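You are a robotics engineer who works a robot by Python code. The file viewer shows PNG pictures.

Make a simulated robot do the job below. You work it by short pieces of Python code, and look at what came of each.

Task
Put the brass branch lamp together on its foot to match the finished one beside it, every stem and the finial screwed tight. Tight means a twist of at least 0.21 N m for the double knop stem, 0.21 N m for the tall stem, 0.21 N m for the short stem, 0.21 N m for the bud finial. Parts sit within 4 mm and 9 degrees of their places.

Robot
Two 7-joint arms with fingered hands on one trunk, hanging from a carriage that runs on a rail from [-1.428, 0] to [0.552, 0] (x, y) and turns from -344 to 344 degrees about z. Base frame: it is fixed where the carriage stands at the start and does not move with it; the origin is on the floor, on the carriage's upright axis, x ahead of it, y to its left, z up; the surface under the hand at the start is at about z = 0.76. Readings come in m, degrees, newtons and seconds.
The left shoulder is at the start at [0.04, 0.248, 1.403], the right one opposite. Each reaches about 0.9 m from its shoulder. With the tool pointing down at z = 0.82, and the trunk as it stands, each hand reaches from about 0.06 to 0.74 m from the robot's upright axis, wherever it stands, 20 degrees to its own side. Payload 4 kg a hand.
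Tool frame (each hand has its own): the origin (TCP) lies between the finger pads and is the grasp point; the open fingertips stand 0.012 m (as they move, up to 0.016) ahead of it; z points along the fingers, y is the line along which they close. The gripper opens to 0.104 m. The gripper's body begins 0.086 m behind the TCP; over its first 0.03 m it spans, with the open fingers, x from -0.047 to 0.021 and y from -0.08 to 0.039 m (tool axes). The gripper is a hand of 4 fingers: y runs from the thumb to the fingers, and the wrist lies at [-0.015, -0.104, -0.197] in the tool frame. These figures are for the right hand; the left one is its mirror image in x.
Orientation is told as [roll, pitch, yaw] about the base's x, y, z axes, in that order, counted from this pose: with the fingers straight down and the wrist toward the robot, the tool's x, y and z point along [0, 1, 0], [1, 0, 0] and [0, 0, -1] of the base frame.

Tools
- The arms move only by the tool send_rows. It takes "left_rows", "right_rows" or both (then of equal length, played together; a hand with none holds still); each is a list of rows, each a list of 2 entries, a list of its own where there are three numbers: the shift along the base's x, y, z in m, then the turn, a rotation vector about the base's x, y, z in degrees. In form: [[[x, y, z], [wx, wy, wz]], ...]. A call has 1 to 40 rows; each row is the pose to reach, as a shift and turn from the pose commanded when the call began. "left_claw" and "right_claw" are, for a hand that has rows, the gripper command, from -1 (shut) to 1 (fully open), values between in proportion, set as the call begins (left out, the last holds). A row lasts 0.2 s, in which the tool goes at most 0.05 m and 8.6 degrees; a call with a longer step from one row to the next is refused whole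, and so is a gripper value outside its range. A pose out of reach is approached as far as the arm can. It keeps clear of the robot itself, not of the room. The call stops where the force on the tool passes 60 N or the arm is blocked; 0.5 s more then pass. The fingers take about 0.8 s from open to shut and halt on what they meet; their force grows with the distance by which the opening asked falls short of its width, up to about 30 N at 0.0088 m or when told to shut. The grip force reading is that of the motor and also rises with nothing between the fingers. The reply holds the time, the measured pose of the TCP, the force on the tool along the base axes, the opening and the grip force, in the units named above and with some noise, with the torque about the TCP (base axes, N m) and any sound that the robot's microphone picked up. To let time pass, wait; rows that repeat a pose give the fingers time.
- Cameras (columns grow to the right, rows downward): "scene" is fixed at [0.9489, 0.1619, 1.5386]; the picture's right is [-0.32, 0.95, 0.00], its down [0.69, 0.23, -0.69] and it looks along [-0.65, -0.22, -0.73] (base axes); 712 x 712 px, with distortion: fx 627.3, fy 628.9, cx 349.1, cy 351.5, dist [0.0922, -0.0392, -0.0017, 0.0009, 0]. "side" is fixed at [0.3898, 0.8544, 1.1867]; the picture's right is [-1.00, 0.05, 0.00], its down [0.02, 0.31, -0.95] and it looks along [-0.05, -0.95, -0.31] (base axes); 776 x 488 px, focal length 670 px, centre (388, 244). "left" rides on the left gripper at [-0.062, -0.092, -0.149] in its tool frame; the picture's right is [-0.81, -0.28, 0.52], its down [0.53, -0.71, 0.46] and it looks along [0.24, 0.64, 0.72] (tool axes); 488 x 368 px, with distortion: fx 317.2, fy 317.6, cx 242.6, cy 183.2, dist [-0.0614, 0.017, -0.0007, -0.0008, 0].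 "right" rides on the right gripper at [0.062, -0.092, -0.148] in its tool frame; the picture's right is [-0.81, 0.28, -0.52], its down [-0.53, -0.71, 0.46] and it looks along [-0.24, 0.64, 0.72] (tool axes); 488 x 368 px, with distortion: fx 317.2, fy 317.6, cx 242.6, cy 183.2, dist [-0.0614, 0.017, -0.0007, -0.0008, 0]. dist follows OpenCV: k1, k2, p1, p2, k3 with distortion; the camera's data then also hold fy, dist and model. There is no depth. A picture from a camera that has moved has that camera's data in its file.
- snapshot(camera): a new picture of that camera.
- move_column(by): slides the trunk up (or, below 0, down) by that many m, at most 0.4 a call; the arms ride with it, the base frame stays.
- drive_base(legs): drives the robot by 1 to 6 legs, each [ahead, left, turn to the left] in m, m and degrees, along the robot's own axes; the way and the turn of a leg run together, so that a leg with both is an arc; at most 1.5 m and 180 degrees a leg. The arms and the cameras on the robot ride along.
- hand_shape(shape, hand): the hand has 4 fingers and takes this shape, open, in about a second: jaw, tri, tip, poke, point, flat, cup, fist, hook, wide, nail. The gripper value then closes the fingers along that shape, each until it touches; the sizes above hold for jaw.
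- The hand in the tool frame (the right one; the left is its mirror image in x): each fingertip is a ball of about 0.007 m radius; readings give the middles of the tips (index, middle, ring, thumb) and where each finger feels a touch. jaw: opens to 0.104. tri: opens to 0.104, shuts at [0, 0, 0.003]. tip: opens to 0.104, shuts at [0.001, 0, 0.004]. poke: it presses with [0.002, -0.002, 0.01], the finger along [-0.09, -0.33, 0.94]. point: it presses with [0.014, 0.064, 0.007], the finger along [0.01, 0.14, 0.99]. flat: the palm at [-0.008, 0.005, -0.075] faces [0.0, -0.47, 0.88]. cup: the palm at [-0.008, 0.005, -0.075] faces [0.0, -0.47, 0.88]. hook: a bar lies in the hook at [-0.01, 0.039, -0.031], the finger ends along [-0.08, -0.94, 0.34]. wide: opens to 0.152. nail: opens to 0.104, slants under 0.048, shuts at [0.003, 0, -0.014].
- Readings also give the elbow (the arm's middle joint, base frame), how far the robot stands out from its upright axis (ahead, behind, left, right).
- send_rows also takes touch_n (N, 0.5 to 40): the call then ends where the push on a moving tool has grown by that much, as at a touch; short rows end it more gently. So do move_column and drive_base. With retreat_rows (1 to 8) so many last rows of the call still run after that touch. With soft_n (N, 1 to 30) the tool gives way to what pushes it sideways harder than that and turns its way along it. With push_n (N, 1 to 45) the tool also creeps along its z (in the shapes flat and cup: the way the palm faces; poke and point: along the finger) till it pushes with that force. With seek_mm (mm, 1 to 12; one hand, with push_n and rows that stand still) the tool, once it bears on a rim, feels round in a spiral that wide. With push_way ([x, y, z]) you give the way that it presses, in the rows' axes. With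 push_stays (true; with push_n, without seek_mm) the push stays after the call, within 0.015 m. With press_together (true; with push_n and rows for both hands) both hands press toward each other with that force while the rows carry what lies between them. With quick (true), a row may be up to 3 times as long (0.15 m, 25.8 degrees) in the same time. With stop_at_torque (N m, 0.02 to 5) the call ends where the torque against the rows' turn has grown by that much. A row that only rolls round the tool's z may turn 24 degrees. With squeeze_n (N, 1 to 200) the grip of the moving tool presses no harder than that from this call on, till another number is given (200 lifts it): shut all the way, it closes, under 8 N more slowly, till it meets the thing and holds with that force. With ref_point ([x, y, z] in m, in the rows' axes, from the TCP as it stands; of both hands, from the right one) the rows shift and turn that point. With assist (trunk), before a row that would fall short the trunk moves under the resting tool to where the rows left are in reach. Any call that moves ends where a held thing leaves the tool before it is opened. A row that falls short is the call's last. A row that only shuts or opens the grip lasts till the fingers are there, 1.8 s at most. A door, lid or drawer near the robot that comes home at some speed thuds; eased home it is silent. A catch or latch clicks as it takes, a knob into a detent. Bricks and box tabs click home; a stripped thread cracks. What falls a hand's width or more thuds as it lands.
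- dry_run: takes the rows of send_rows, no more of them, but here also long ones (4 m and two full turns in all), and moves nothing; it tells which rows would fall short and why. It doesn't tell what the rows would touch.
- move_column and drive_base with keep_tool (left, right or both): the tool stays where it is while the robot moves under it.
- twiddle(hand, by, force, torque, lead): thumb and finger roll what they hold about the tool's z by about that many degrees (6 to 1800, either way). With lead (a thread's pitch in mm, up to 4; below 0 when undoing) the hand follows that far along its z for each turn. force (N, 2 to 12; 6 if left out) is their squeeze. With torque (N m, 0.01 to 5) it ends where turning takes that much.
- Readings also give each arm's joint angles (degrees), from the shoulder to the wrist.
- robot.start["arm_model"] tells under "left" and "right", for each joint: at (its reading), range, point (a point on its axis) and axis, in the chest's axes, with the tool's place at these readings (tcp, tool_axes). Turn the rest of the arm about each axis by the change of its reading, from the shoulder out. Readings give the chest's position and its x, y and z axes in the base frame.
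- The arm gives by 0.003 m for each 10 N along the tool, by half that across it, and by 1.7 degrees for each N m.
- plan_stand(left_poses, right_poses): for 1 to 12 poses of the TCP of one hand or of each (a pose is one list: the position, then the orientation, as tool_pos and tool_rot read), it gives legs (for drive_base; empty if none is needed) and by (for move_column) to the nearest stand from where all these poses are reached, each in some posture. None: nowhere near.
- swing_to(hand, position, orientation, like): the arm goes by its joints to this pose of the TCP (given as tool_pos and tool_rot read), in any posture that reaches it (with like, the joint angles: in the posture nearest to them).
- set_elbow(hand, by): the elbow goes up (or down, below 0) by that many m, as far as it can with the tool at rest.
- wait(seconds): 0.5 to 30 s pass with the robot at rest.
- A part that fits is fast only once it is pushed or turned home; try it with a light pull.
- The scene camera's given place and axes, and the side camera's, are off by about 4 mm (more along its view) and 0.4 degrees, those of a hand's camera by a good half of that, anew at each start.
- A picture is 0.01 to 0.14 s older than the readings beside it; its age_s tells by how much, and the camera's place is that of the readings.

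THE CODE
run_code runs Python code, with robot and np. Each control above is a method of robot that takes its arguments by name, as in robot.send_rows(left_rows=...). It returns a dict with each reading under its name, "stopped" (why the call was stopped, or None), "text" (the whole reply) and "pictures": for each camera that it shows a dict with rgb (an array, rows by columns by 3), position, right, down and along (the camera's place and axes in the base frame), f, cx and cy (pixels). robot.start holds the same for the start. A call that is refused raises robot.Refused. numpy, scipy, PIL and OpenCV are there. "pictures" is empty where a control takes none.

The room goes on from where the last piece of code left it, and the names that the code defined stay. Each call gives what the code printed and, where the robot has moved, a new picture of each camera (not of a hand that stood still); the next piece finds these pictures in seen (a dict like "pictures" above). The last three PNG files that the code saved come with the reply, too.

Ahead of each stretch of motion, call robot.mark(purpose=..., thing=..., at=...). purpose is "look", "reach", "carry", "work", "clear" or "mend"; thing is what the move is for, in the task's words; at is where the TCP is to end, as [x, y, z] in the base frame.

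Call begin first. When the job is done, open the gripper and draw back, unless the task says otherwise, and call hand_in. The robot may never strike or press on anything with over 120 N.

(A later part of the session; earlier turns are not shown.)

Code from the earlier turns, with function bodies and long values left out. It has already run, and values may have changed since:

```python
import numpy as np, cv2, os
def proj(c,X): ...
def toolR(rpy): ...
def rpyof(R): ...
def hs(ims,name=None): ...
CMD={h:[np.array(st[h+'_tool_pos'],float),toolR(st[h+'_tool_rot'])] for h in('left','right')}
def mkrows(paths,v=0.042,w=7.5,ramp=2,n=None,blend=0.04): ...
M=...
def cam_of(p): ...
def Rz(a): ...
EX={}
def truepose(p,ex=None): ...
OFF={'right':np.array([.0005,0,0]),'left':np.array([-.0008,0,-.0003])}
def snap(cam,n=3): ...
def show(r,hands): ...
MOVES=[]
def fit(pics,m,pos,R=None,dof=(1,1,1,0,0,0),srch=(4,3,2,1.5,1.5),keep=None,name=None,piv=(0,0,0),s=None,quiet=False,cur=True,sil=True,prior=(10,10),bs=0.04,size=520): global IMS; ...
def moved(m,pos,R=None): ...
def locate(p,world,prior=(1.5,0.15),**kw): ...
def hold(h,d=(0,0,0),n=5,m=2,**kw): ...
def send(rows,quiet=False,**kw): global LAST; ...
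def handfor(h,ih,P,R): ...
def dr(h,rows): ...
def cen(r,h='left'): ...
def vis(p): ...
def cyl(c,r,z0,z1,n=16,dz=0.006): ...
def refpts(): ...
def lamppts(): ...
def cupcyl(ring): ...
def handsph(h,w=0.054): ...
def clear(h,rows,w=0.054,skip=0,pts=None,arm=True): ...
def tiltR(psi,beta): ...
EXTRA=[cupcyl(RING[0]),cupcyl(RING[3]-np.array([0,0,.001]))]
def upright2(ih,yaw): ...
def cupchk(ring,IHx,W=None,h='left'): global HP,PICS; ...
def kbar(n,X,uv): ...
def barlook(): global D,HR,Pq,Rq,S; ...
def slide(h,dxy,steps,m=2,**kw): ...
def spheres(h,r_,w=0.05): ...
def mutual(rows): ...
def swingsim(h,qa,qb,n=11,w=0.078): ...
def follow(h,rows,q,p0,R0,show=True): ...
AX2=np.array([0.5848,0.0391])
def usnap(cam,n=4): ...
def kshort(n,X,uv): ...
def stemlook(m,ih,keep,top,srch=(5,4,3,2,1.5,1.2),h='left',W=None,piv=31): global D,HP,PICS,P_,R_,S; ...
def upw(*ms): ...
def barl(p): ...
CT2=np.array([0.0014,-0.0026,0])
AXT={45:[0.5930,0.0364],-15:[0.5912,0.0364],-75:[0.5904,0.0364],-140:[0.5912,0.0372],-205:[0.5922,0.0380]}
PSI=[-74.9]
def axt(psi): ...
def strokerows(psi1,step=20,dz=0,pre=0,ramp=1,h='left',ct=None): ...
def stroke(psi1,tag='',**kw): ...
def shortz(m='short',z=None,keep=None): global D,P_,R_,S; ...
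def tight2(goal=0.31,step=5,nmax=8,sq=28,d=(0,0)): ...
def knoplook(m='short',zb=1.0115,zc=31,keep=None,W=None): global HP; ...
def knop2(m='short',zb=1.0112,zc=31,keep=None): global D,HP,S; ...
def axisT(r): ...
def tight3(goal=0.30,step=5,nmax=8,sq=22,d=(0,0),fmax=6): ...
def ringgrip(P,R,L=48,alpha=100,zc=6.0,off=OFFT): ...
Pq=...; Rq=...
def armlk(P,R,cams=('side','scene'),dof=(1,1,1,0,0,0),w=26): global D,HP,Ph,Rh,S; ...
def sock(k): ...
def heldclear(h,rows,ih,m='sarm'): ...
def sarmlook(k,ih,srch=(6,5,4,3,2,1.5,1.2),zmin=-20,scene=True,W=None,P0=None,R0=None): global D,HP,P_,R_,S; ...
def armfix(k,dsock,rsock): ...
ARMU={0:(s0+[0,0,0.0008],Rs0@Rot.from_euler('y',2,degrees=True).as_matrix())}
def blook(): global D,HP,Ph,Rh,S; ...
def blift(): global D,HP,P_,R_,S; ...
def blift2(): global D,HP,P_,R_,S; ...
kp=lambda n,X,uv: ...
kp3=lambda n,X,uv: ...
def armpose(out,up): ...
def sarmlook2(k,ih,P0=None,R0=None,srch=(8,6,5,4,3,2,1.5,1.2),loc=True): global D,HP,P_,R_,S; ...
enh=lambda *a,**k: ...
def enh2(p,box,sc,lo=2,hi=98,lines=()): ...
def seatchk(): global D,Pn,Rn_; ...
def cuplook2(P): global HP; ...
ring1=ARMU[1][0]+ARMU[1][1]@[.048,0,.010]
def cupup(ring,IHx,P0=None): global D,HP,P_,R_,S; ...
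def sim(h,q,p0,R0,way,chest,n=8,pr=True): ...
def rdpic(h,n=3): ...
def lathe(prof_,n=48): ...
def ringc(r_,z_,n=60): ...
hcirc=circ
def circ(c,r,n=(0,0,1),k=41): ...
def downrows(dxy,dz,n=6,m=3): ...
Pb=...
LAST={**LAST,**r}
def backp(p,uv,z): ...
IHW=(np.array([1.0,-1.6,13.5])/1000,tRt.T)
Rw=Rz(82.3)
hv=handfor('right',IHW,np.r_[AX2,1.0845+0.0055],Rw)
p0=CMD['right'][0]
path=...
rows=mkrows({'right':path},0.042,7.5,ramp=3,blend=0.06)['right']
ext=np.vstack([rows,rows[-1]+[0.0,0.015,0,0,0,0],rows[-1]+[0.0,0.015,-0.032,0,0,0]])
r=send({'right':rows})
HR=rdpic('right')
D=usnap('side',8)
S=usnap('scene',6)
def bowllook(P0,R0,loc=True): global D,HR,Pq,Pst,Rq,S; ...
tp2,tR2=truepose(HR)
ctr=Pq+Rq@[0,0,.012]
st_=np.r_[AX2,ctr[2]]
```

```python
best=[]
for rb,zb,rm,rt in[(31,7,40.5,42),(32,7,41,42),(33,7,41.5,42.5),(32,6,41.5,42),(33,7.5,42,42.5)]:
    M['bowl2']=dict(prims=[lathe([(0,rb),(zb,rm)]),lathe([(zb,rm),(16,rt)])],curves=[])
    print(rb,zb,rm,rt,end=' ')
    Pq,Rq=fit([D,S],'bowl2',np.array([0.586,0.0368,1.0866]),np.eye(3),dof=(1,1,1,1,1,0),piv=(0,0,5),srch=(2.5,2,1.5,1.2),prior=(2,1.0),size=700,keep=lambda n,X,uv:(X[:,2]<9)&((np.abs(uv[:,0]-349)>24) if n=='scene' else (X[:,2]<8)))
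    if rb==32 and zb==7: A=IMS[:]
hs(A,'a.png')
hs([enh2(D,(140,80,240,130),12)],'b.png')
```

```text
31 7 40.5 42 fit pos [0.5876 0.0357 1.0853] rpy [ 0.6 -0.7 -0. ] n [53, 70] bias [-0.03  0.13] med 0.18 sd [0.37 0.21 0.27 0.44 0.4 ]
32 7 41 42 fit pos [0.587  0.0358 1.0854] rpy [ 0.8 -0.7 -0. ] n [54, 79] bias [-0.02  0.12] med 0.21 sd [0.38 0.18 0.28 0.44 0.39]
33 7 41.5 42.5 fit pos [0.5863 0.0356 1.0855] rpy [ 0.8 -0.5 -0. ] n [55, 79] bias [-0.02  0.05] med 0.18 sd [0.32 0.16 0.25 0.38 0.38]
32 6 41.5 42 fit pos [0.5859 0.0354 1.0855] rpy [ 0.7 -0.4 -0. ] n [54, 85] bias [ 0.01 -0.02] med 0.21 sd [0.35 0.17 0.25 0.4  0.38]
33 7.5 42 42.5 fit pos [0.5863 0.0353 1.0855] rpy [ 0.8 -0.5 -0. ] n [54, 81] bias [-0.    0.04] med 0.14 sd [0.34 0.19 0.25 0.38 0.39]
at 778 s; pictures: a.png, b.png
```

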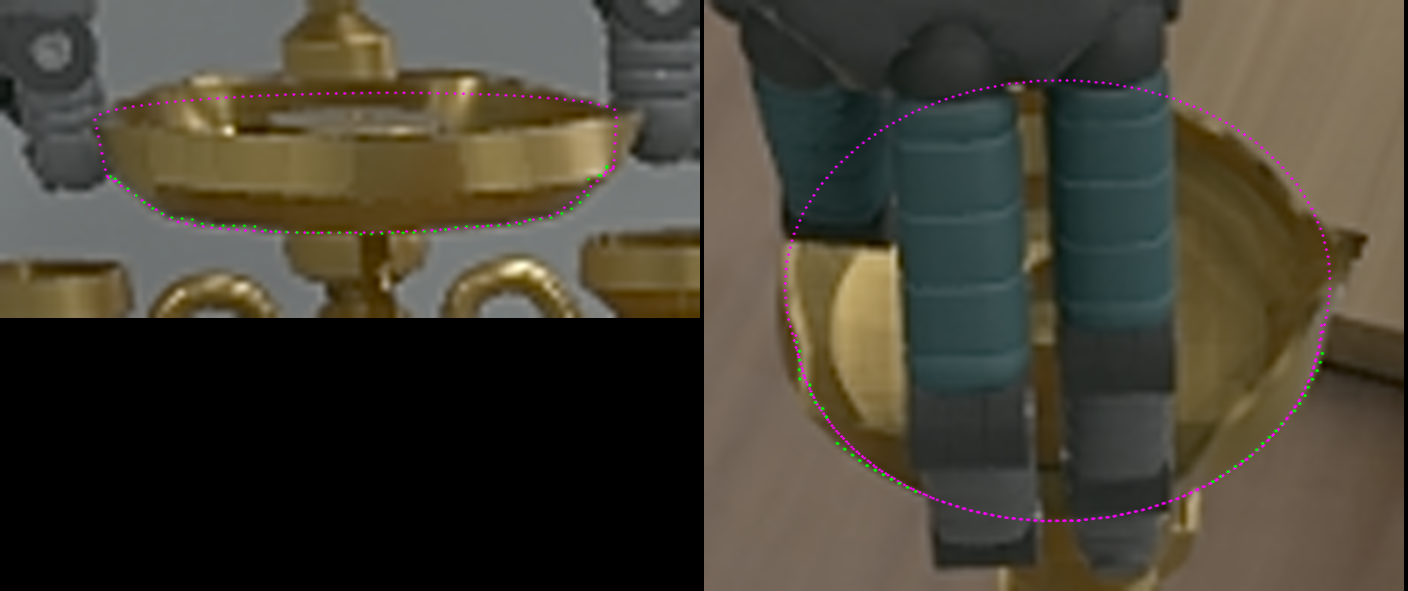

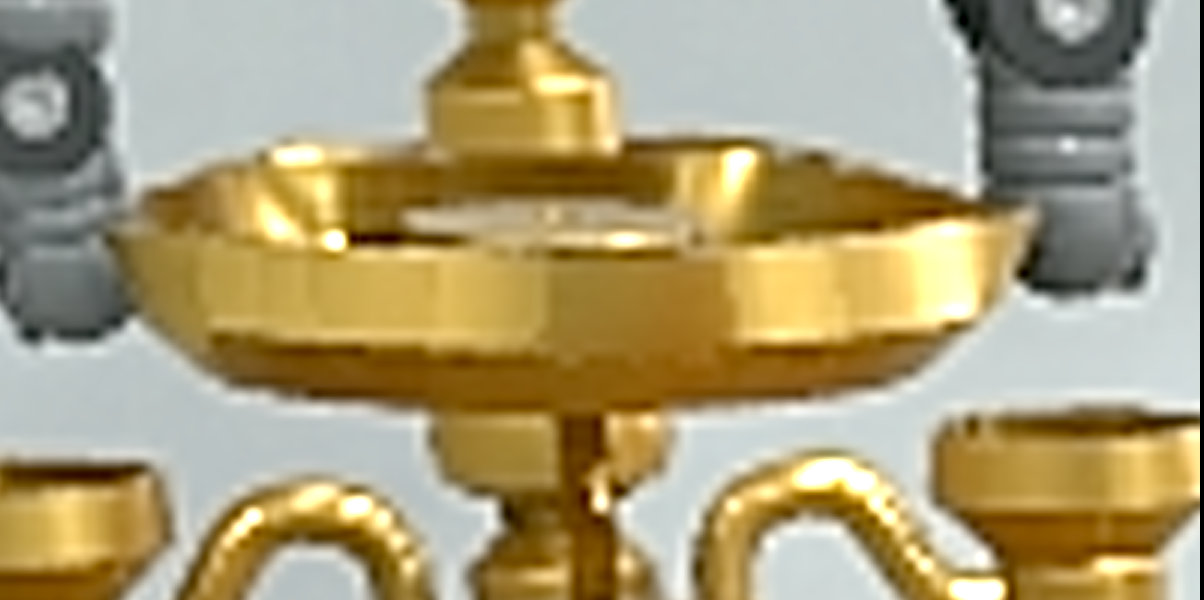

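```python
M['bowl2']=dict(prims=[lathe([(0,33.5),(7.5,42)]),lathe([(7.5,42),(17,42.5)])],curves=[])
M['boss2']=dict(prims=[lathe([(5,15),(16,15)])],curves=[ringc(3.1,16,41),ringc(14.7,16,41)])
import cv2
def kR(n,X,uv):
    poly=np.array([[150,195],[235,168],[300,90],[488,120],[488,368],[235,368],[215,355],[182,352],[180,318],[152,262]],np.float32)
    return np.array([cv2.pointPolygonTest(poly,(float(u),float(v)),False)<0 for u,v in uv])
def bowlhand():
    global Pb
    locate(HR,upw(moved('sarm',*ARMU[1]),moved('cup',ring1)),prior=(3,0.3),srch=(6,4,3,2,1.5),size=520,keep=kR); A=IMS[:1]
    tp,tR=truepose(HR); P0=tp+tR@[.001,-.0016,.0175]
    Pb,_=fit([HR],'boss2',np.r_[P0[:2],Pq[2]],np.eye(3),dof=(1,1,0,0,0,0),srch=(5,4,3,2,1.5),prior=(3,2),size=400,keep=lambda n,X,uv:(uv[:,0]<243)&(X[:,2]>15),quiet=True)
    print('by hand cam',((Pb-np.r_[AX2,1.0845])*1000).round(2),'in tool',(tR.T@(Pb-tp)*1000).round(1)); return A+IMS
hs(bowlhand(),'a.png')
Ps,_=fit([S],'short',np.r_[AX2,1.011],np.eye(3),dof=(0,1,0,0,0,0),srch=(3,2,1.5,1.2),prior=(2,2),size=380,keep=lambda n,X,uv:(uv[:,1]>414)&(uv[:,1]<428)); hs(IMS,'b.png')
```

```text
hand true-cmd mm [-1.7 -4.1 -8.4] true-read [ 0.5 -1.9 -6.9] rot [-0.13 -0.01  0.07]
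by hand cam [-1.59 -4.73  0.99] in tool [-0.2 -3.9 11.6]
fit pos [0.5848 0.0389 1.011 ] rpy [0. 0. 0.] n [24] bias [0.18] med 0.29 sd [0.23]
at 778 s; pictures: a.png, b.png
```

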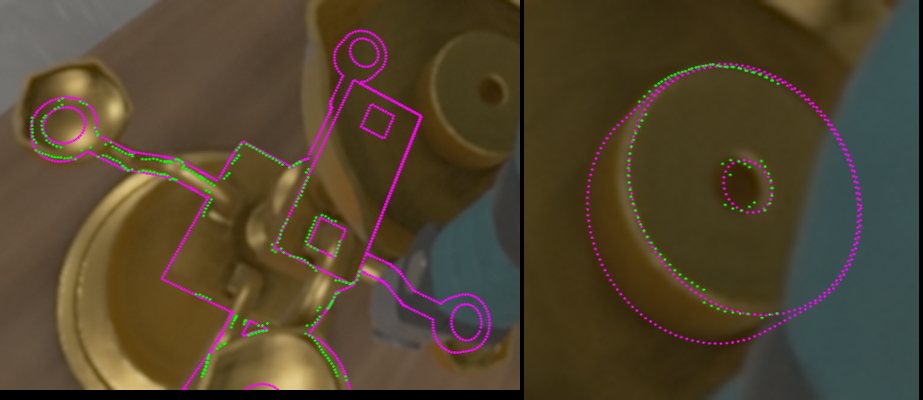

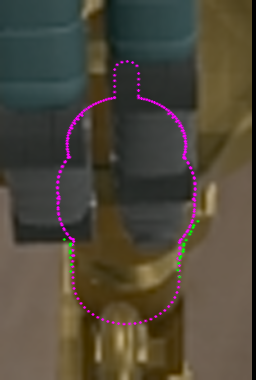

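```python
r=hold('right',(-1.8,3.6,0.8),n=1,m=2)
def bowlchk(P0):
    global D,S,Pq,Rq
    D=usnap('side',12); S=usnap('scene',8)
    Pq,Rq=fit([D,S],'bowl2',P0,np.eye(3),dof=(1,1,1,1,1,0),piv=(0,0,5),srch=(2.5,2,1.5,1.2),prior=(2,1.0),size=700,keep=lambda n,X,uv:(X[:,2]<9)&((np.abs(uv[:,0]-352)>25) if n=='scene' else (X[:,2]<8)))
    print('bottom - stud top',((Pq-np.r_[Pst[:2],1.0845])*1000).round(2),'lean',np.degrees(Rq[:2,2]).round(1)); hs(IMS,'a.png')
    ln=lambda p:[proj(cam_of(p),np.array([np.r_[Pst[:2],1.06],np.r_[Pst[:2],1.11]]))]
    hs([enh2(D,(150,85,230,130),12,lines=ln(D)),enh(S,np.r_[AX2,1.1015],12,22,[hcirc(S,np.r_[Pst[:2],Pq[2]],.0031,.016)])],'b.png')
bowlchk(Pq+[-.0018,.0036,.0008])
```

```text
t 779.2 stopped: None
  right pos [0.5873, 0.0405, 1.1051] rot [2.6, -0.1, 17.4] d(mm) [ 0.4 -2.4 -1.2] F [-0.6, -1.8, -1.3] T [0.03, -0.04, -0.02] w 0.0799 ff 13.6
    q [56.4, -7.7, -73.0, 64.1, 32.2, -59.8, 36.2] elbow [0.2406, -0.2566, 1.3032] tips [[0.0088, 0.0442, 0.004], [-0.0086, 0.0421, 0.0038], [-0.0251, -0.0043, -0.0663], [0.0005, -0.0501, 0.0031]]
  | left_touch: [[-0.0057, 0.0118, 0.0026], [0.007, 0.0114, 0.0048], -, [-0.0001, -0.0178, 0.0043]]
  | right_touch: [[0.0064, 0.0421, -0.0009], [-0.0081, 0.0386, 0.0021], -, [-0.0012, -0.0445, 0.0014]]
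fit pos [0.5854 0.0381 1.086 ] rpy [ 1.3 -0.5 -0. ] n [57, 86] bias [-0.07  0.06] med 0.2 sd [0.32 0.17 0.26 0.4  0.39]
bottom - stud top [ 0.2  -0.96  1.49] lean [-0.5 -1.3]
at 779 s; pictures: scene, side, a.png, b.png
```

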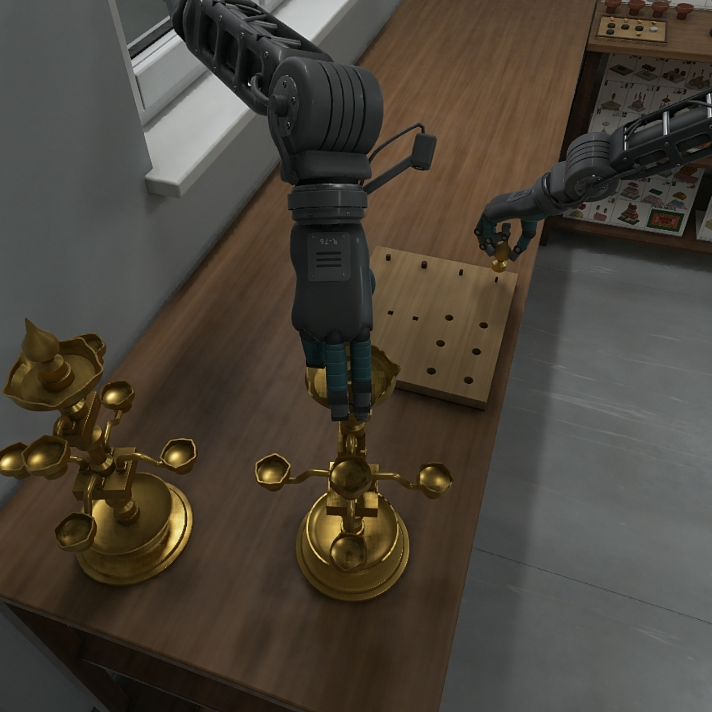

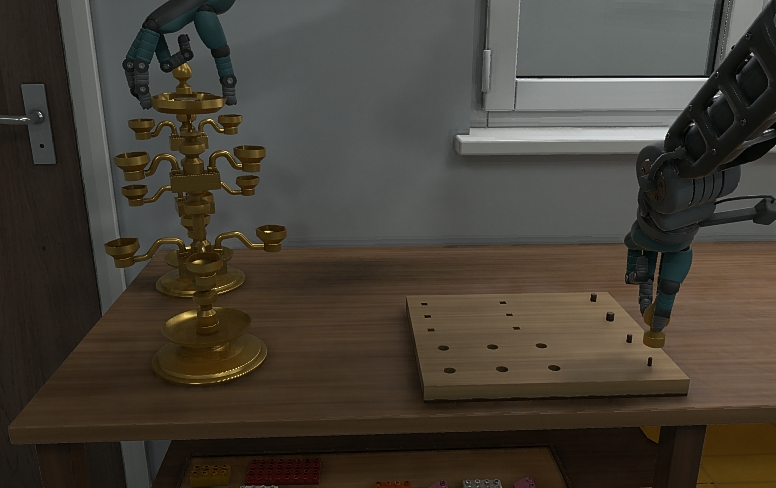

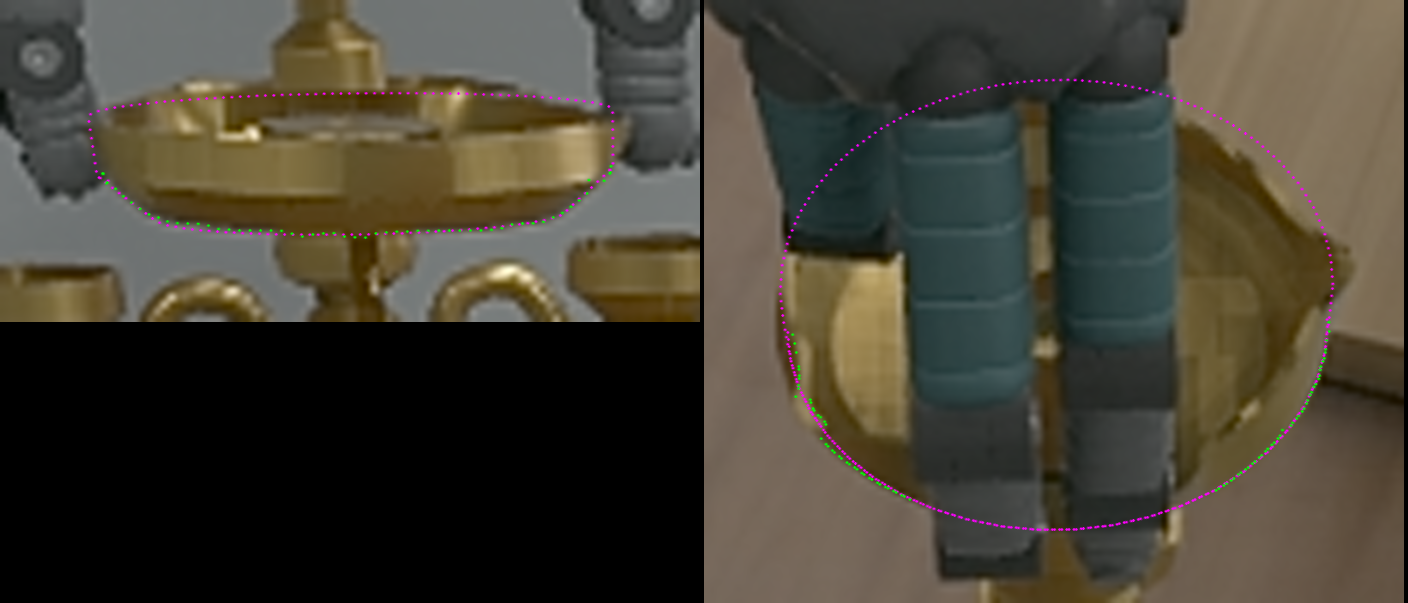

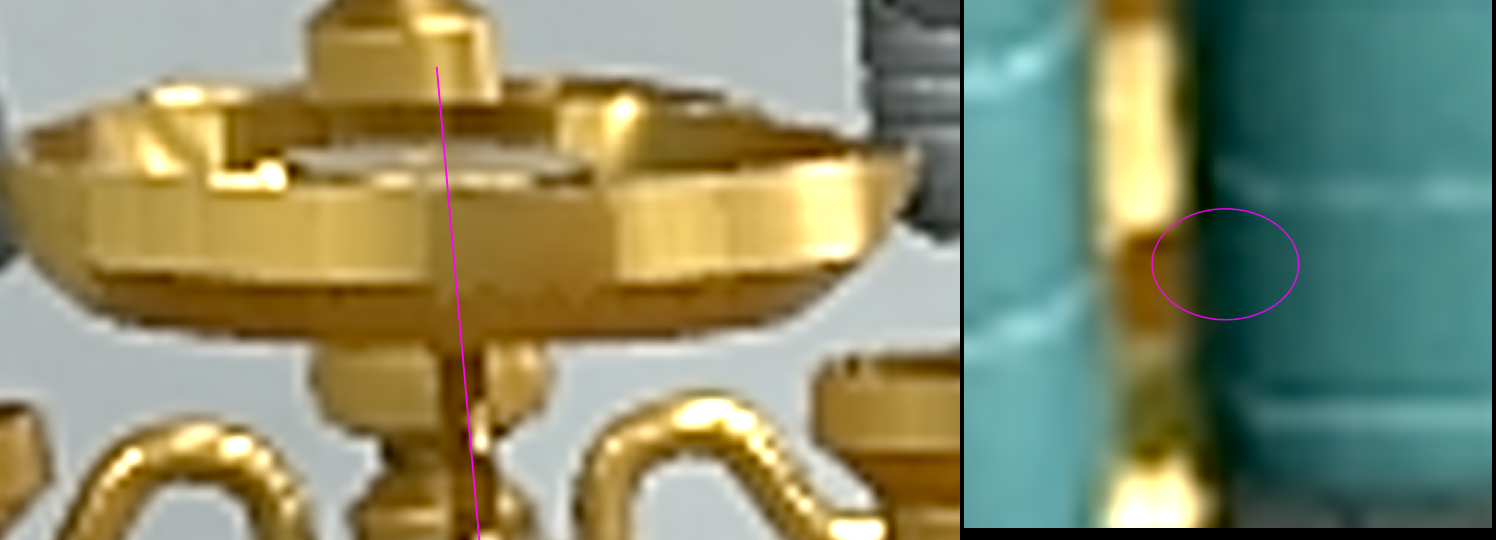

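```python
r=robot.wait(seconds=0.6); LAST={**LAST,**r}; print(r['right_mean force'],r['right_tool_pos'],r['right_fingertips'])
def symside(rows_=(106,107,108,109,110,111)):
    global D
    D=usnap('side',16); im=np.asarray(D['rgb'],float); y=im[...,0]-im[...,2]
    ax=proj(cam_of(D),np.array([np.r_[Pst[:2],1.06],np.r_[Pst[:2],1.11]]))
    for v in rows_:
        u0=np.interp(v,ax[::-1,1],ax[::-1,0]); row=y[v]; 
        def edge(sg):
            us=np.arange(int(u0)+sg*20,int(u0)+sg*42,sg); vals=row[us]; bg=np.min(vals); fg=np.median(vals[:3]); k=np.argmax(vals<(bg+fg)/2)
            return us[k-1]+sg*(vals[k-1]-(bg+fg)/2)/(vals[k-1]-vals[k])
        a,b=edge(-1),edge(1); print(v,round(a,2),round(b,2),'mid-axis mm',round(((a+b)/2-u0)/0.795,2),'half width',round((b-a)/2/0.795,1))
symside()
print(proj(cam_of(D),np.array([Pq,np.r_[Pst[:2],Pq[2]]])))
S=usnap('scene',16); hs([enh2(S,(300,335,410,425),9,lines=[hcirc(S,np.r_[Pst[:2],Pq[2]],.0335,.004),hcirc(S,np.r_[Pst[:2],Pq[2]],.0425,.0075)])],'b.png')
```

```text
[0.02, -0.08, -2.16] [0.5872, 0.0407, 1.105] [[0.0088, 0.0442, 0.004], [-0.0086, 0.0421, 0.0038], [-0.0251, -0.0043, -0.0663], [0.0005, -0.0501, 0.0031]]
106 153.32 222.29 mid-axis mm 0.08 half width 43.4
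107 154.14 221.0 mid-axis mm -0.33 half width 42.1
108 154.94 219.39 mid-axis mm -0.95 half width 40.5
109 155.96 218.34 mid-axis mm -1.08 half width 39.2
110 157.22 217.23 mid-axis mm -1.1 half width 37.7
111 158.94 216.01 mid-axis mm -0.9 half width 35.9
[[188.2322 111.1076]
 [188.2107 111.207 ]]
at 780 s; pictures: scene, side, b.png
```

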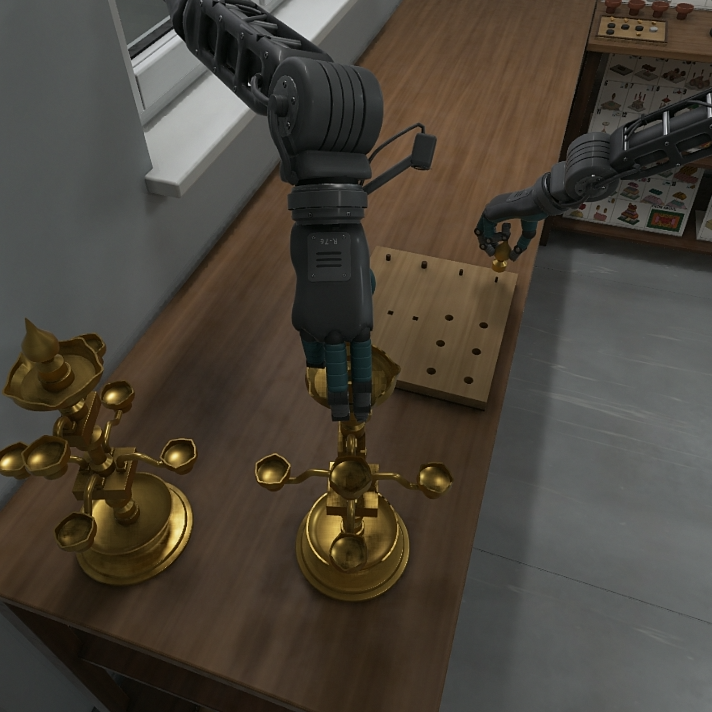

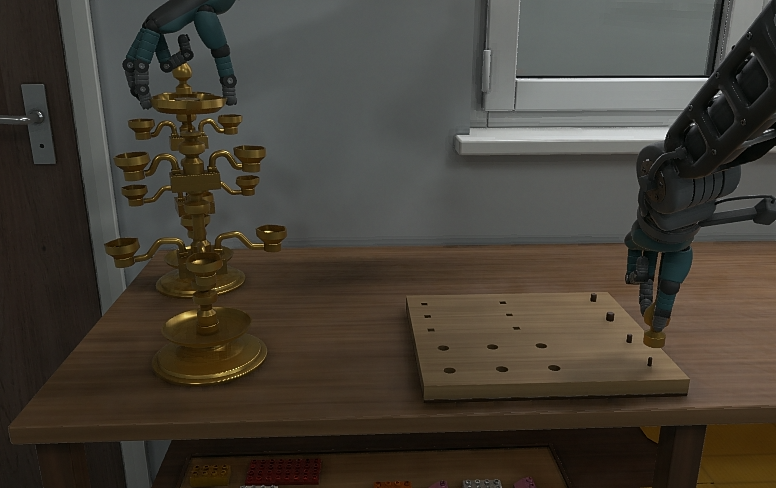

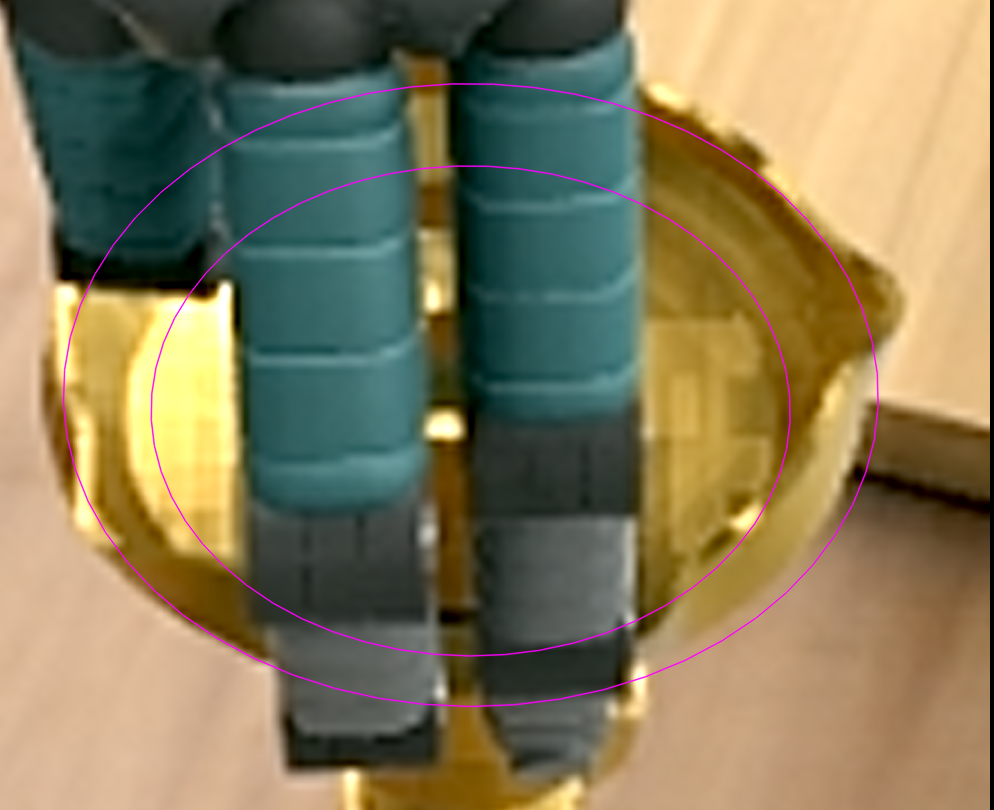

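```python
r=slide('right',(-0.7,1.7),[1,1,1.2,1.5,2.5,3.5,4,4,3.5,2.5,1.5,1],m=2,touch_n=4)
D=usnap('side',8); HR=snap('right',3)
hs([enh2(D,(140,85,240,150),8),enh2(HR,(170,190,290,300),4.7)],'b.png')
```

```text
t 783.5 stopped: stopped in row 14 (right hand): the force on the tool changed by as much as was asked; the commanded pose now lies on the row's line, as far along as the tool got
  right pos [0.5866, 0.0415, 1.0788] rot [2.8, -0.1, 17.6] d(mm) [ 0.4 -3.1 -1.5] F [-0.4, -0.1, -1.7] T [-0.01, 0.0, -0.02] w 0.0789 ff 13.8
    q [64.1, -7.2, -87.8, 61.0, 41.6, -51.7, 44.5] elbow [0.2555, -0.2695, 1.3349] tips [[0.0082, 0.0434, 0.0038], [-0.0094, 0.0426, 0.0046], [-0.0251, -0.0043, -0.0663], [0.0005, -0.0501, 0.0031]]
  | left_touch: [[-0.0056, 0.012, 0.0025], [0.0068, 0.0114, 0.0033], -, [0.0005, -0.0176, 0.0031]]
  | right_touch: [[0.0067, 0.0411, -0.004], [-0.0067, 0.0375, 0.0012], -, [-0.0011, -0.0455, 0.0008]]
went down 26.0
at 784 s; pictures: scene, right, side, b.png
```

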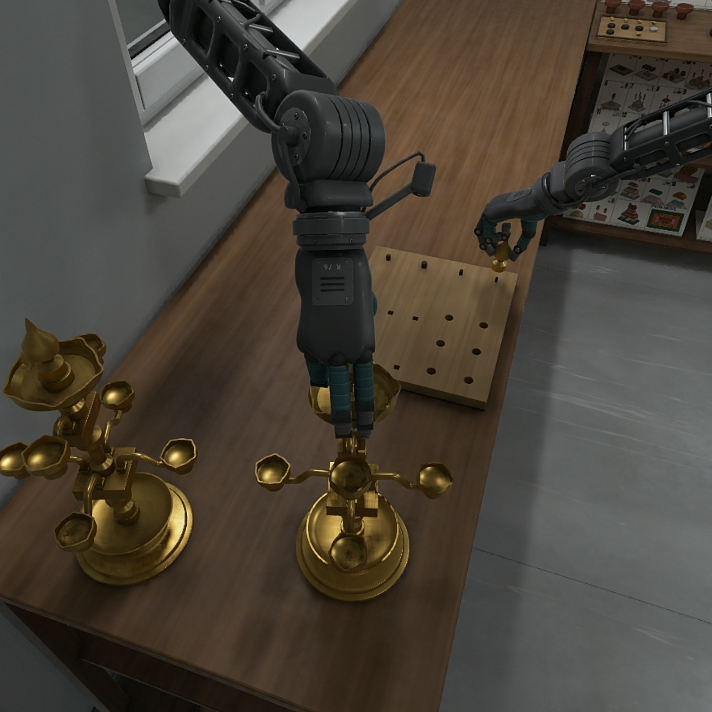

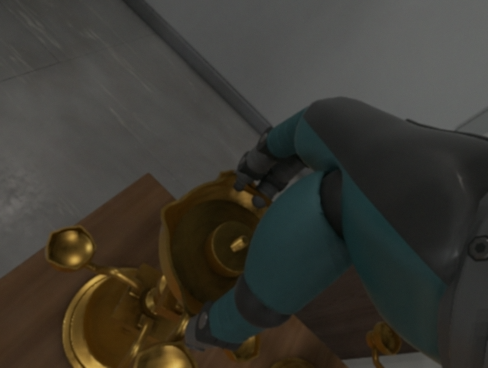

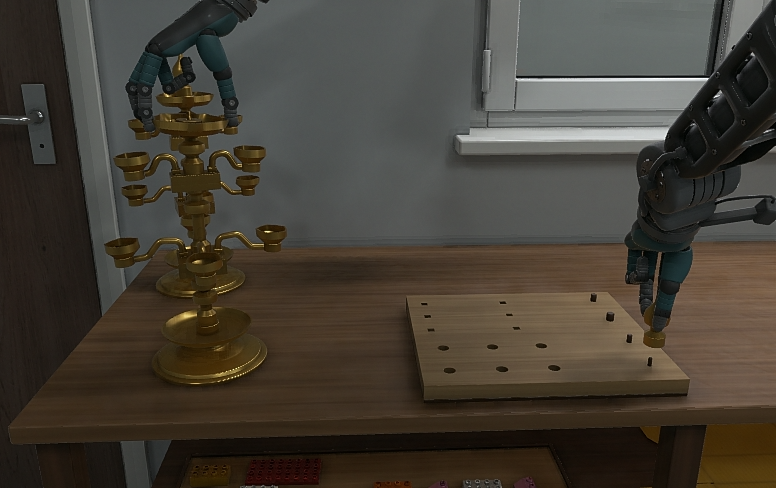

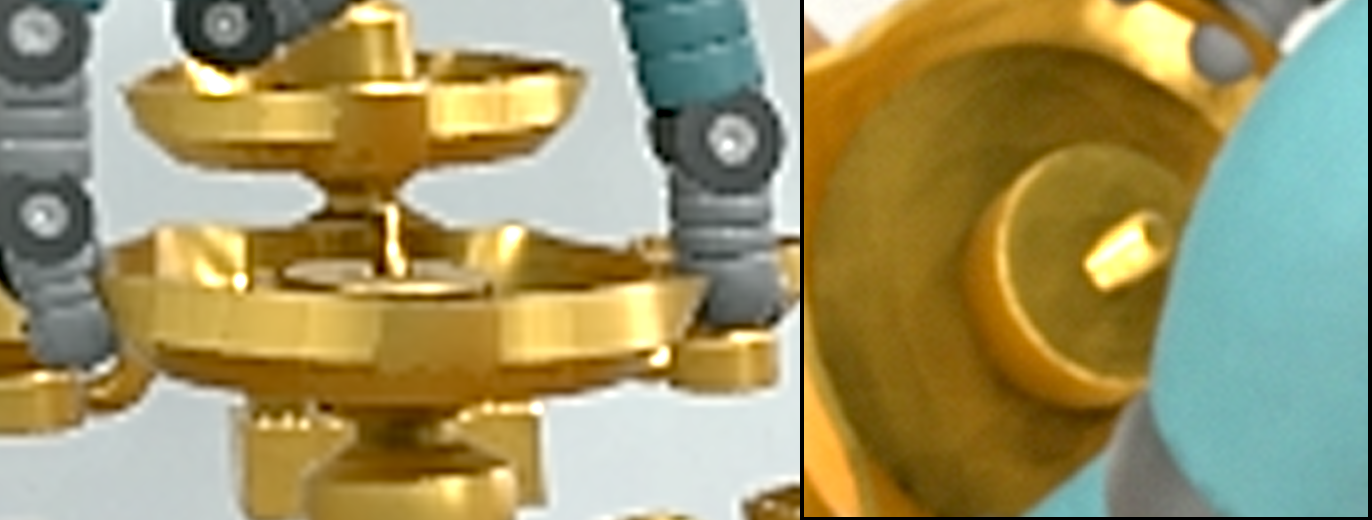

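```python
PBWL=np.r_[AX2,1.0605]
EXTRA.append(np.vstack(moved('bowl2',PBWL)['prims']))
p0=CMD['right'][0]; R0=CMD['right'][1]
path=[(p0+[0,0,0.042],R0),(p0+[-0.075,-0.06,0.045],Rz(-6)@R0)]
rows=mkrows({'right':path},0.035,7.5,ramp=2,blend=0.03)['right']
rows=np.vstack([[0,0,0.0003,0,0,0],[0,0,0.002,0,0,0],rows]); print((rows*[1000,1000,1000,1,1,1]).round(1))
dr('right',rows); o=clear('right',rows,w=0.102); q,E=follow('right',rows[-1:],np.array(LAST['right_joint angles']),*CMD['right'])
```

```text
[[  0.    0.    0.3   0.    0.    0. ]
 [  0.    0.    2.    0.    0.    0. ]
 [  0.    0.   10.6   0.    0.    0. ]
 [ -3.6  -2.9  31.   -0.    0.   -0.3]
 [-25.4 -20.3  43.   -0.    0.   -2. ]
 [-50.2 -40.1  44.   -0.    0.   -4. ]
 [-66.7 -53.4  44.7  -0.    0.   -5.3]
 [-75.  -60.   45.   -0.    0.   -6. ]]
8 every row is in reach
lamp [ 4  4  6 20 30 26 31 32] 
  by [19 19 19  8  8  0  8  0] 
 ref 186.0 wall 34.0 q [ 65.  10. -87.  93.  35. -68.  61.]
[ 65.  10. -87.  93.  35. -68.  60.] [ 0.237 -0.36   1.334] 0.0
at 784 s; pictures: scene, side
```

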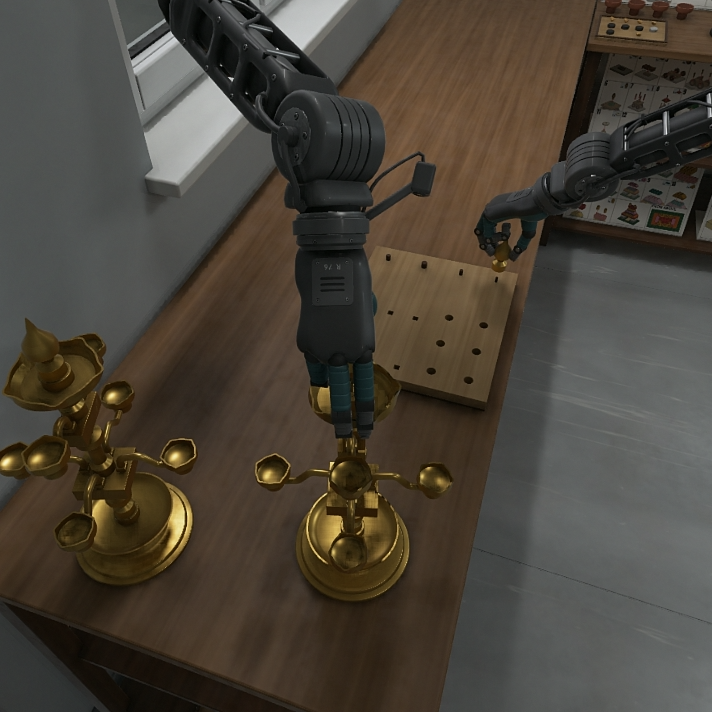

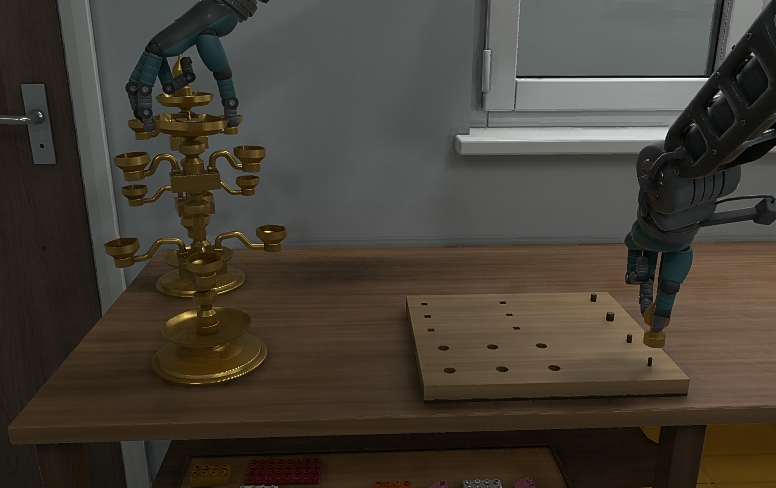

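```python
path=[(p0+[0,0,0.042],R0),(p0+[-0.06,-0.025,0.046],Rz(-5)@R0)]
rows=mkrows({'right':path},0.035,7.5,ramp=2,blend=0.025)['right']
rows=np.vstack([[0,0,0.0003,0,0,0],[0,0,0.002,0,0,0],rows])
robot.mark(purpose='clear',thing='bowl',at=[0.526,0.017,1.125])
r=send({'right':rows},right_claw=1.0)
r=robot.set_elbow(hand='right',by=-0.14); LAST={**LAST,**r}; show(r,['right'])
D=usnap('side',10); S=usnap('scene',8)
hs([enh2(D,(140,85,240,150),8),enh(S,np.r_[AX2,1.075],55,4.7)],'b.png')
```

```text
t 786.7 stopped: None
  right pos [0.5236, 0.0179, 1.1257] rot [2.5, 0.0, 12.2] d(mm) [-2.6 -1.7 -0.6] F [0.1, 0.7, 0.5] T [0.02, -0.01, 0.01] w 0.0992 ff 0.1
    q [65.7, 4.0, -87.3, 86.3, 36.0, -66.0, 59.4] elbow [0.2494, -0.3321, 1.3416] tips [[0.0089, 0.0599, 0.003], [-0.0092, 0.0588, 0.0047], [-0.0248, -0.0068, -0.0558], [0.0, -0.059, 0.0017]]
  | left_touch: [[-0.0065, 0.0124, 0.0028], [0.0071, 0.0108, 0.0044], -, [-0.0003, -0.0166, 0.0035]]
t 788.4 stopped: None
  right pos [0.5242, 0.0193, 1.1255] rot [2.5, 0.1, 12.3] d(mm) [-2.  -0.3 -0.8] F [-0.7, -0.9, 0.1] T [0.03, 0.01, 0.02] w 0.0992 ff 0.1
    q [30.9, -10.2, -49.9, 86.1, 4.9, -78.4, 25.2] elbow [0.1579, -0.2266, 1.2112] tips [[0.0089, 0.0599, 0.003], [-0.0092, 0.0588, 0.0047], [-0.0248, -0.0068, -0.0558], [0.0, -0.059, 0.0017]]
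  | left_touch: [[-0.0053, 0.0123, 0.0034], [0.007, 0.0112, 0.0038], -, [-0.0006, -0.0175, 0.0038]]
at 788 s; pictures: scene, right, side, b.png
```

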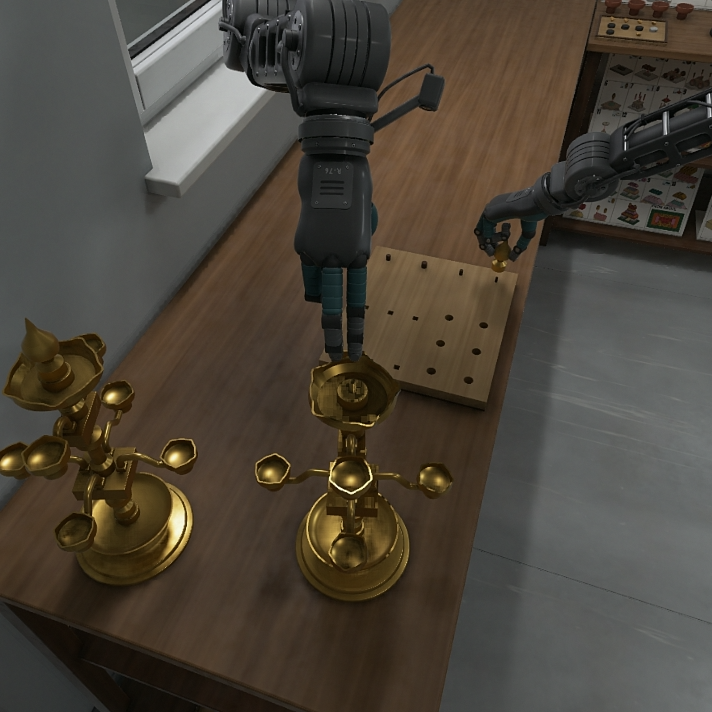

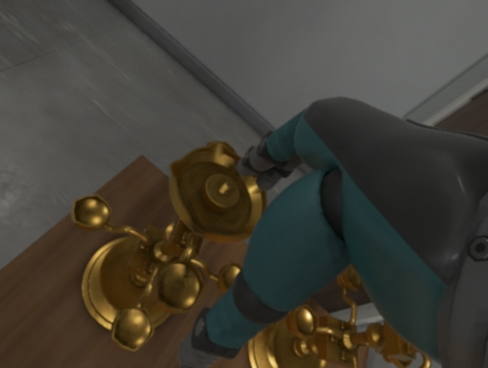

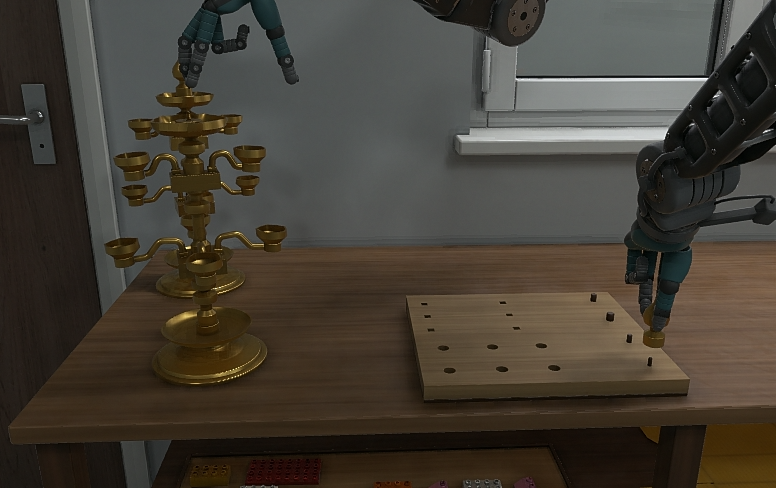

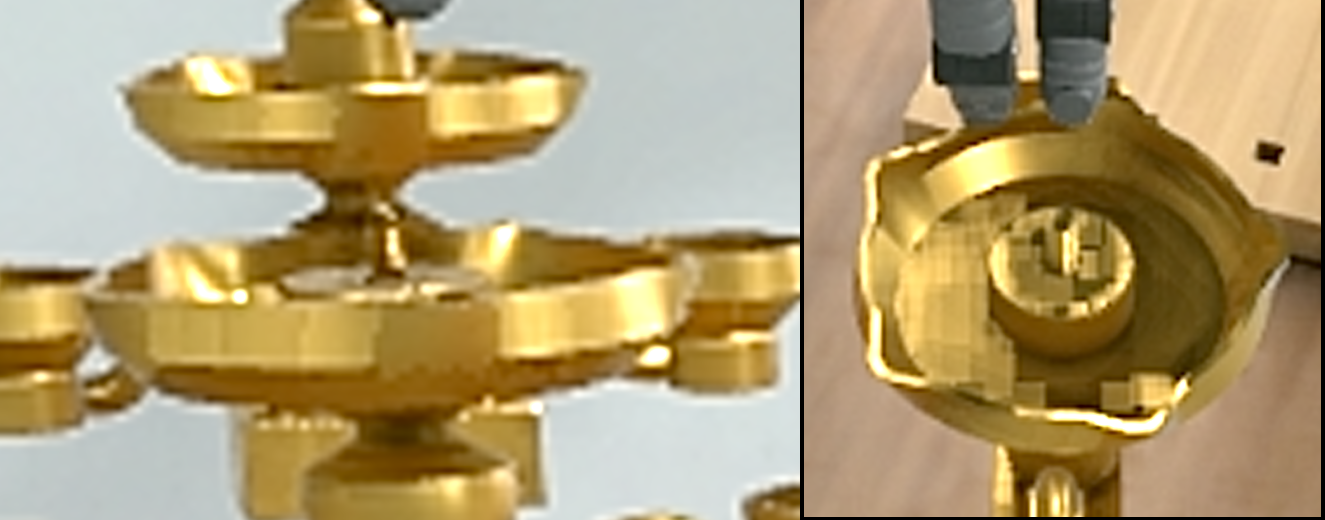

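```python
print(AXT,CT2,PSI)
for i,(pre,rows,kw,r) in enumerate(MOVES):
    if 'left' in rows and (165<i<171 or 180<i<194):
        h='left'; print(i,len(rows[h]),pre[h][0].round(4),(rows[h][-1]*[1000,1000,1000,1,1,1]).round(1),{k:v for k,v in kw.items()},(r['stopped'] or '')[:12],r[h+'_tool_pos'],r[h+'_tool_rot'],'F',r[h+'_force'],'T',r[h+'_torque'],r[h+'_finger_force'],None if cen(r) is None else cen(r)[0])
```

```text
{45: [0.5918, 0.0378], -15: [0.5908, 0.037], -75: [0.5904, 0.0364], -140: [0.5912, 0.0372], -205: [0.5915, 0.0393]} [ 0.0014 -0.0026  0.    ] [np.float64(-86.69047619047625)]
166 18 [0.0271 0.0648 0.843 ] [567.5 -27.6 223.5   2.4   0.2  53.5] {}  [0.5901, 0.0376, 1.064] [2.7, -1.2, 45.2] F [-0.3, 0.6, -1.5] T [0.01, -0.04, 0.0] 17.0 [ 3.5 -3.  15.5]
167 4 [0.5945 0.0372 1.0665] [-0.8  3.  -0.4 -1.5 -0.   0. ] {}  [0.5883, 0.0407, 1.0618] [1.7, -0.2, 45.4] F [0.0, 0.6, -1.6] T [-0.01, -0.01, 0.02] 17.2 [ 3.9 -3.2 15.4]
168 12 [0.5937 0.0402 1.0661] [  0.4  -0.5 -10.6   0.    0.    0. ] {'touch_n': 3.5} stopped in r [0.5902, 0.0393, 1.0566] [1.7, -0.2, 45.3] F [3.6, -5.8, -3.8] T [0.02, -0.06, 0.0] 16.8 [ 3.9 -3.2 15.1]
169 4 [0.5941 0.0397 1.0591] [ 0.7 -1.1 -0.3  0.   0.   0. ] {}  [0.5903, 0.0391, 1.0565] [1.7, -0.2, 45.4] F [3.7, -3.3, -3.1] T [0.03, -0.02, -0.03] 17.1 [ 3.2 -2.8 15.4]
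170 11 [0.5948 0.0386 1.0588] [  -2.3   -5.    -0.7    0.     0.  -120. ] {'push_n': 2, 'stop_at_torque': 0.15}  [0.5859, 0.0345, 1.0549] [1.3, 0.3, -74.9] F [-5.9, -0.4, 0.6] T [0.01, 0.02, 0.07] 17.1 [ 3.3 -4.  15.2]
181 24 [0.5946 0.0386 1.0539] [  -4.9    3.    -0.7    0.     0.  -250. ] {'left_claw': -1, 'squeeze_n': 18, 'stop_at_torque': 0.14} stopped in r [0.5844, 0.0335, 1.0531] [1.4, 0.1, -43.5] F [-2.9, -2.3, 0.9] T [-0.01, -0.01, -0.02] 17.6 [ 3.7 -3.4 15.2]
182 3 [0.5915 0.0339 1.0536] [-0.8 -0.6  0.   0.   0.  -5. ] {'squeeze_n': 28, 'left_claw': -1}  [0.5834, 0.0321, 1.0519] [1.4, 0.0, -48.4] F [-5.5, -3.4, 0.7] T [-0.02, -0.01, 0.11] 27.9 [ 6.5 -2.8 15. ]
183 3 [0.5907 0.0333 1.0536] [-0.3 -0.   0.   0.   0.  -5. ] {'squeeze_n': 28, 'left_claw': -1}  [0.5802, 0.0326, 1.0528] [1.2, 0.0, -53.8] F [-11.3, -3.2, 2.6] T [-0.05, 0.05, 0.02] 28.2 [10.5 -3.2 15.8]
184 3 [0.5904 0.0333 1.0536] [-0.3 -0.   0.   0.   0.  -5. ] {'squeeze_n': 28, 'left_claw': -1}  [0.5786, 0.0325, 1.0534] [1.6, 0.1, -58.5] F [-10.8, -4.7, 1.2] T [0.01, 0.05, -0.06] 27.8 [ 9.7 -2.9 14.4]
185 2 [0.5902 0.0333 1.0536] [0. 0. 0. 0. 0. 0.] {'left_claw': -0.23076923076923073}  [0.5782, 0.0309, 1.0524] [1.3, 0.1, -59.0] F [0.1, -0.7, 0.2] T [-0.01, 0.02, -0.01] 0.0 None
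186 3 [0.5902 0.0333 1.0536] [ 6.1  5.7 -0.6  0.   0.   0. ] {}  [0.5908, 0.0408, 1.0527] [1.7, 0.4, -58.4] F [-0.3, 0.1, -0.4] T [0.02, 0.0, 0.01] 0.0 None
187 3 [0.5963 0.039  1.053 ] [-3.3 -2.9  0.   0.   0.   0. ] {}  [0.5895, 0.0392, 1.0519] [1.7, 0.4, -58.4] F [0.6, 0.2, 0.3] T [0.02, 0.03, 0.0] 0.1 None
188 2 [0.593  0.0361 1.053 ] [-2.  -0.9 -2.   0.   0.   0. ] {}  [0.5848, 0.0373, 1.0504] [1.7, 0.4, -58.4] F [-0.9, 0.4, 0.0] T [-0.02, 0.01, 0.02] 0.1 None
189 4 [0.591  0.0352 1.051 ] [0. 0. 0. 0. 0. 0.] {'left_claw': -1, 'squeeze_n': 20}  [0.5848, 0.0371, 1.0504] [1.7, 0.4, -58.4] F [0.2, -1.1, -0.2] T [-0.01, 0.02, 0.03] 13.9 [ 3.5 -1.7 15.1]
190 2 [0.591  0.0352 1.051 ] [ 0.3  0.4  0.   0.   0.  -5. ] {'squeeze_n': 22, 'left_claw': -1}  [0.5864, 0.038, 1.0494] [1.6, 0.3, -63.2] F [-1.2, -0.1, -0.7] T [0.03, 0.01, 0.05] 22.3 [ 0.2 -1.9 14.9]
191 2 [0.5913 0.0356 1.051 ] [-0.3  0.   0.   0.   0.  -5. ] {'squeeze_n': 22, 'left_claw': -1}  [0.5855, 0.0374, 1.0498] [1.6, 0.2, -68.0] F [-1.5, -0.5, 1.1] T [-0.01, 0.0, 0.15] 21.8 [ 0.7 -1.6 15.2]
192 2 [0.5911 0.0356 1.051 ] [-0.3  0.   0.   0.   0.  -5. ] {'squeeze_n': 22, 'left_claw': -1}  [0.5857, 0.0373, 1.0501] [1.6, 0.3, -73.0] F [-1.6, 0.4, -0.3] T [0.0, 0.03, 0.19] 21.6 [ 1.6 -1.3 15.4]
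193 2 [0.5908 0.0356 1.051 ] [-0.2  0.1  0.   0.   0.  -5. ] {'squeeze_n': 22, 'left_claw': -1}  [0.5856, 0.0374, 1.0501] [1.5, 0.3, -77.6] F [-2.1, -0.5, 0.2] T [-0.01, -0.04, 0.23] 22.2 [ 1.5 -1.7 15.7]
at 788 s; pictures: none, as the robot has not moved
```

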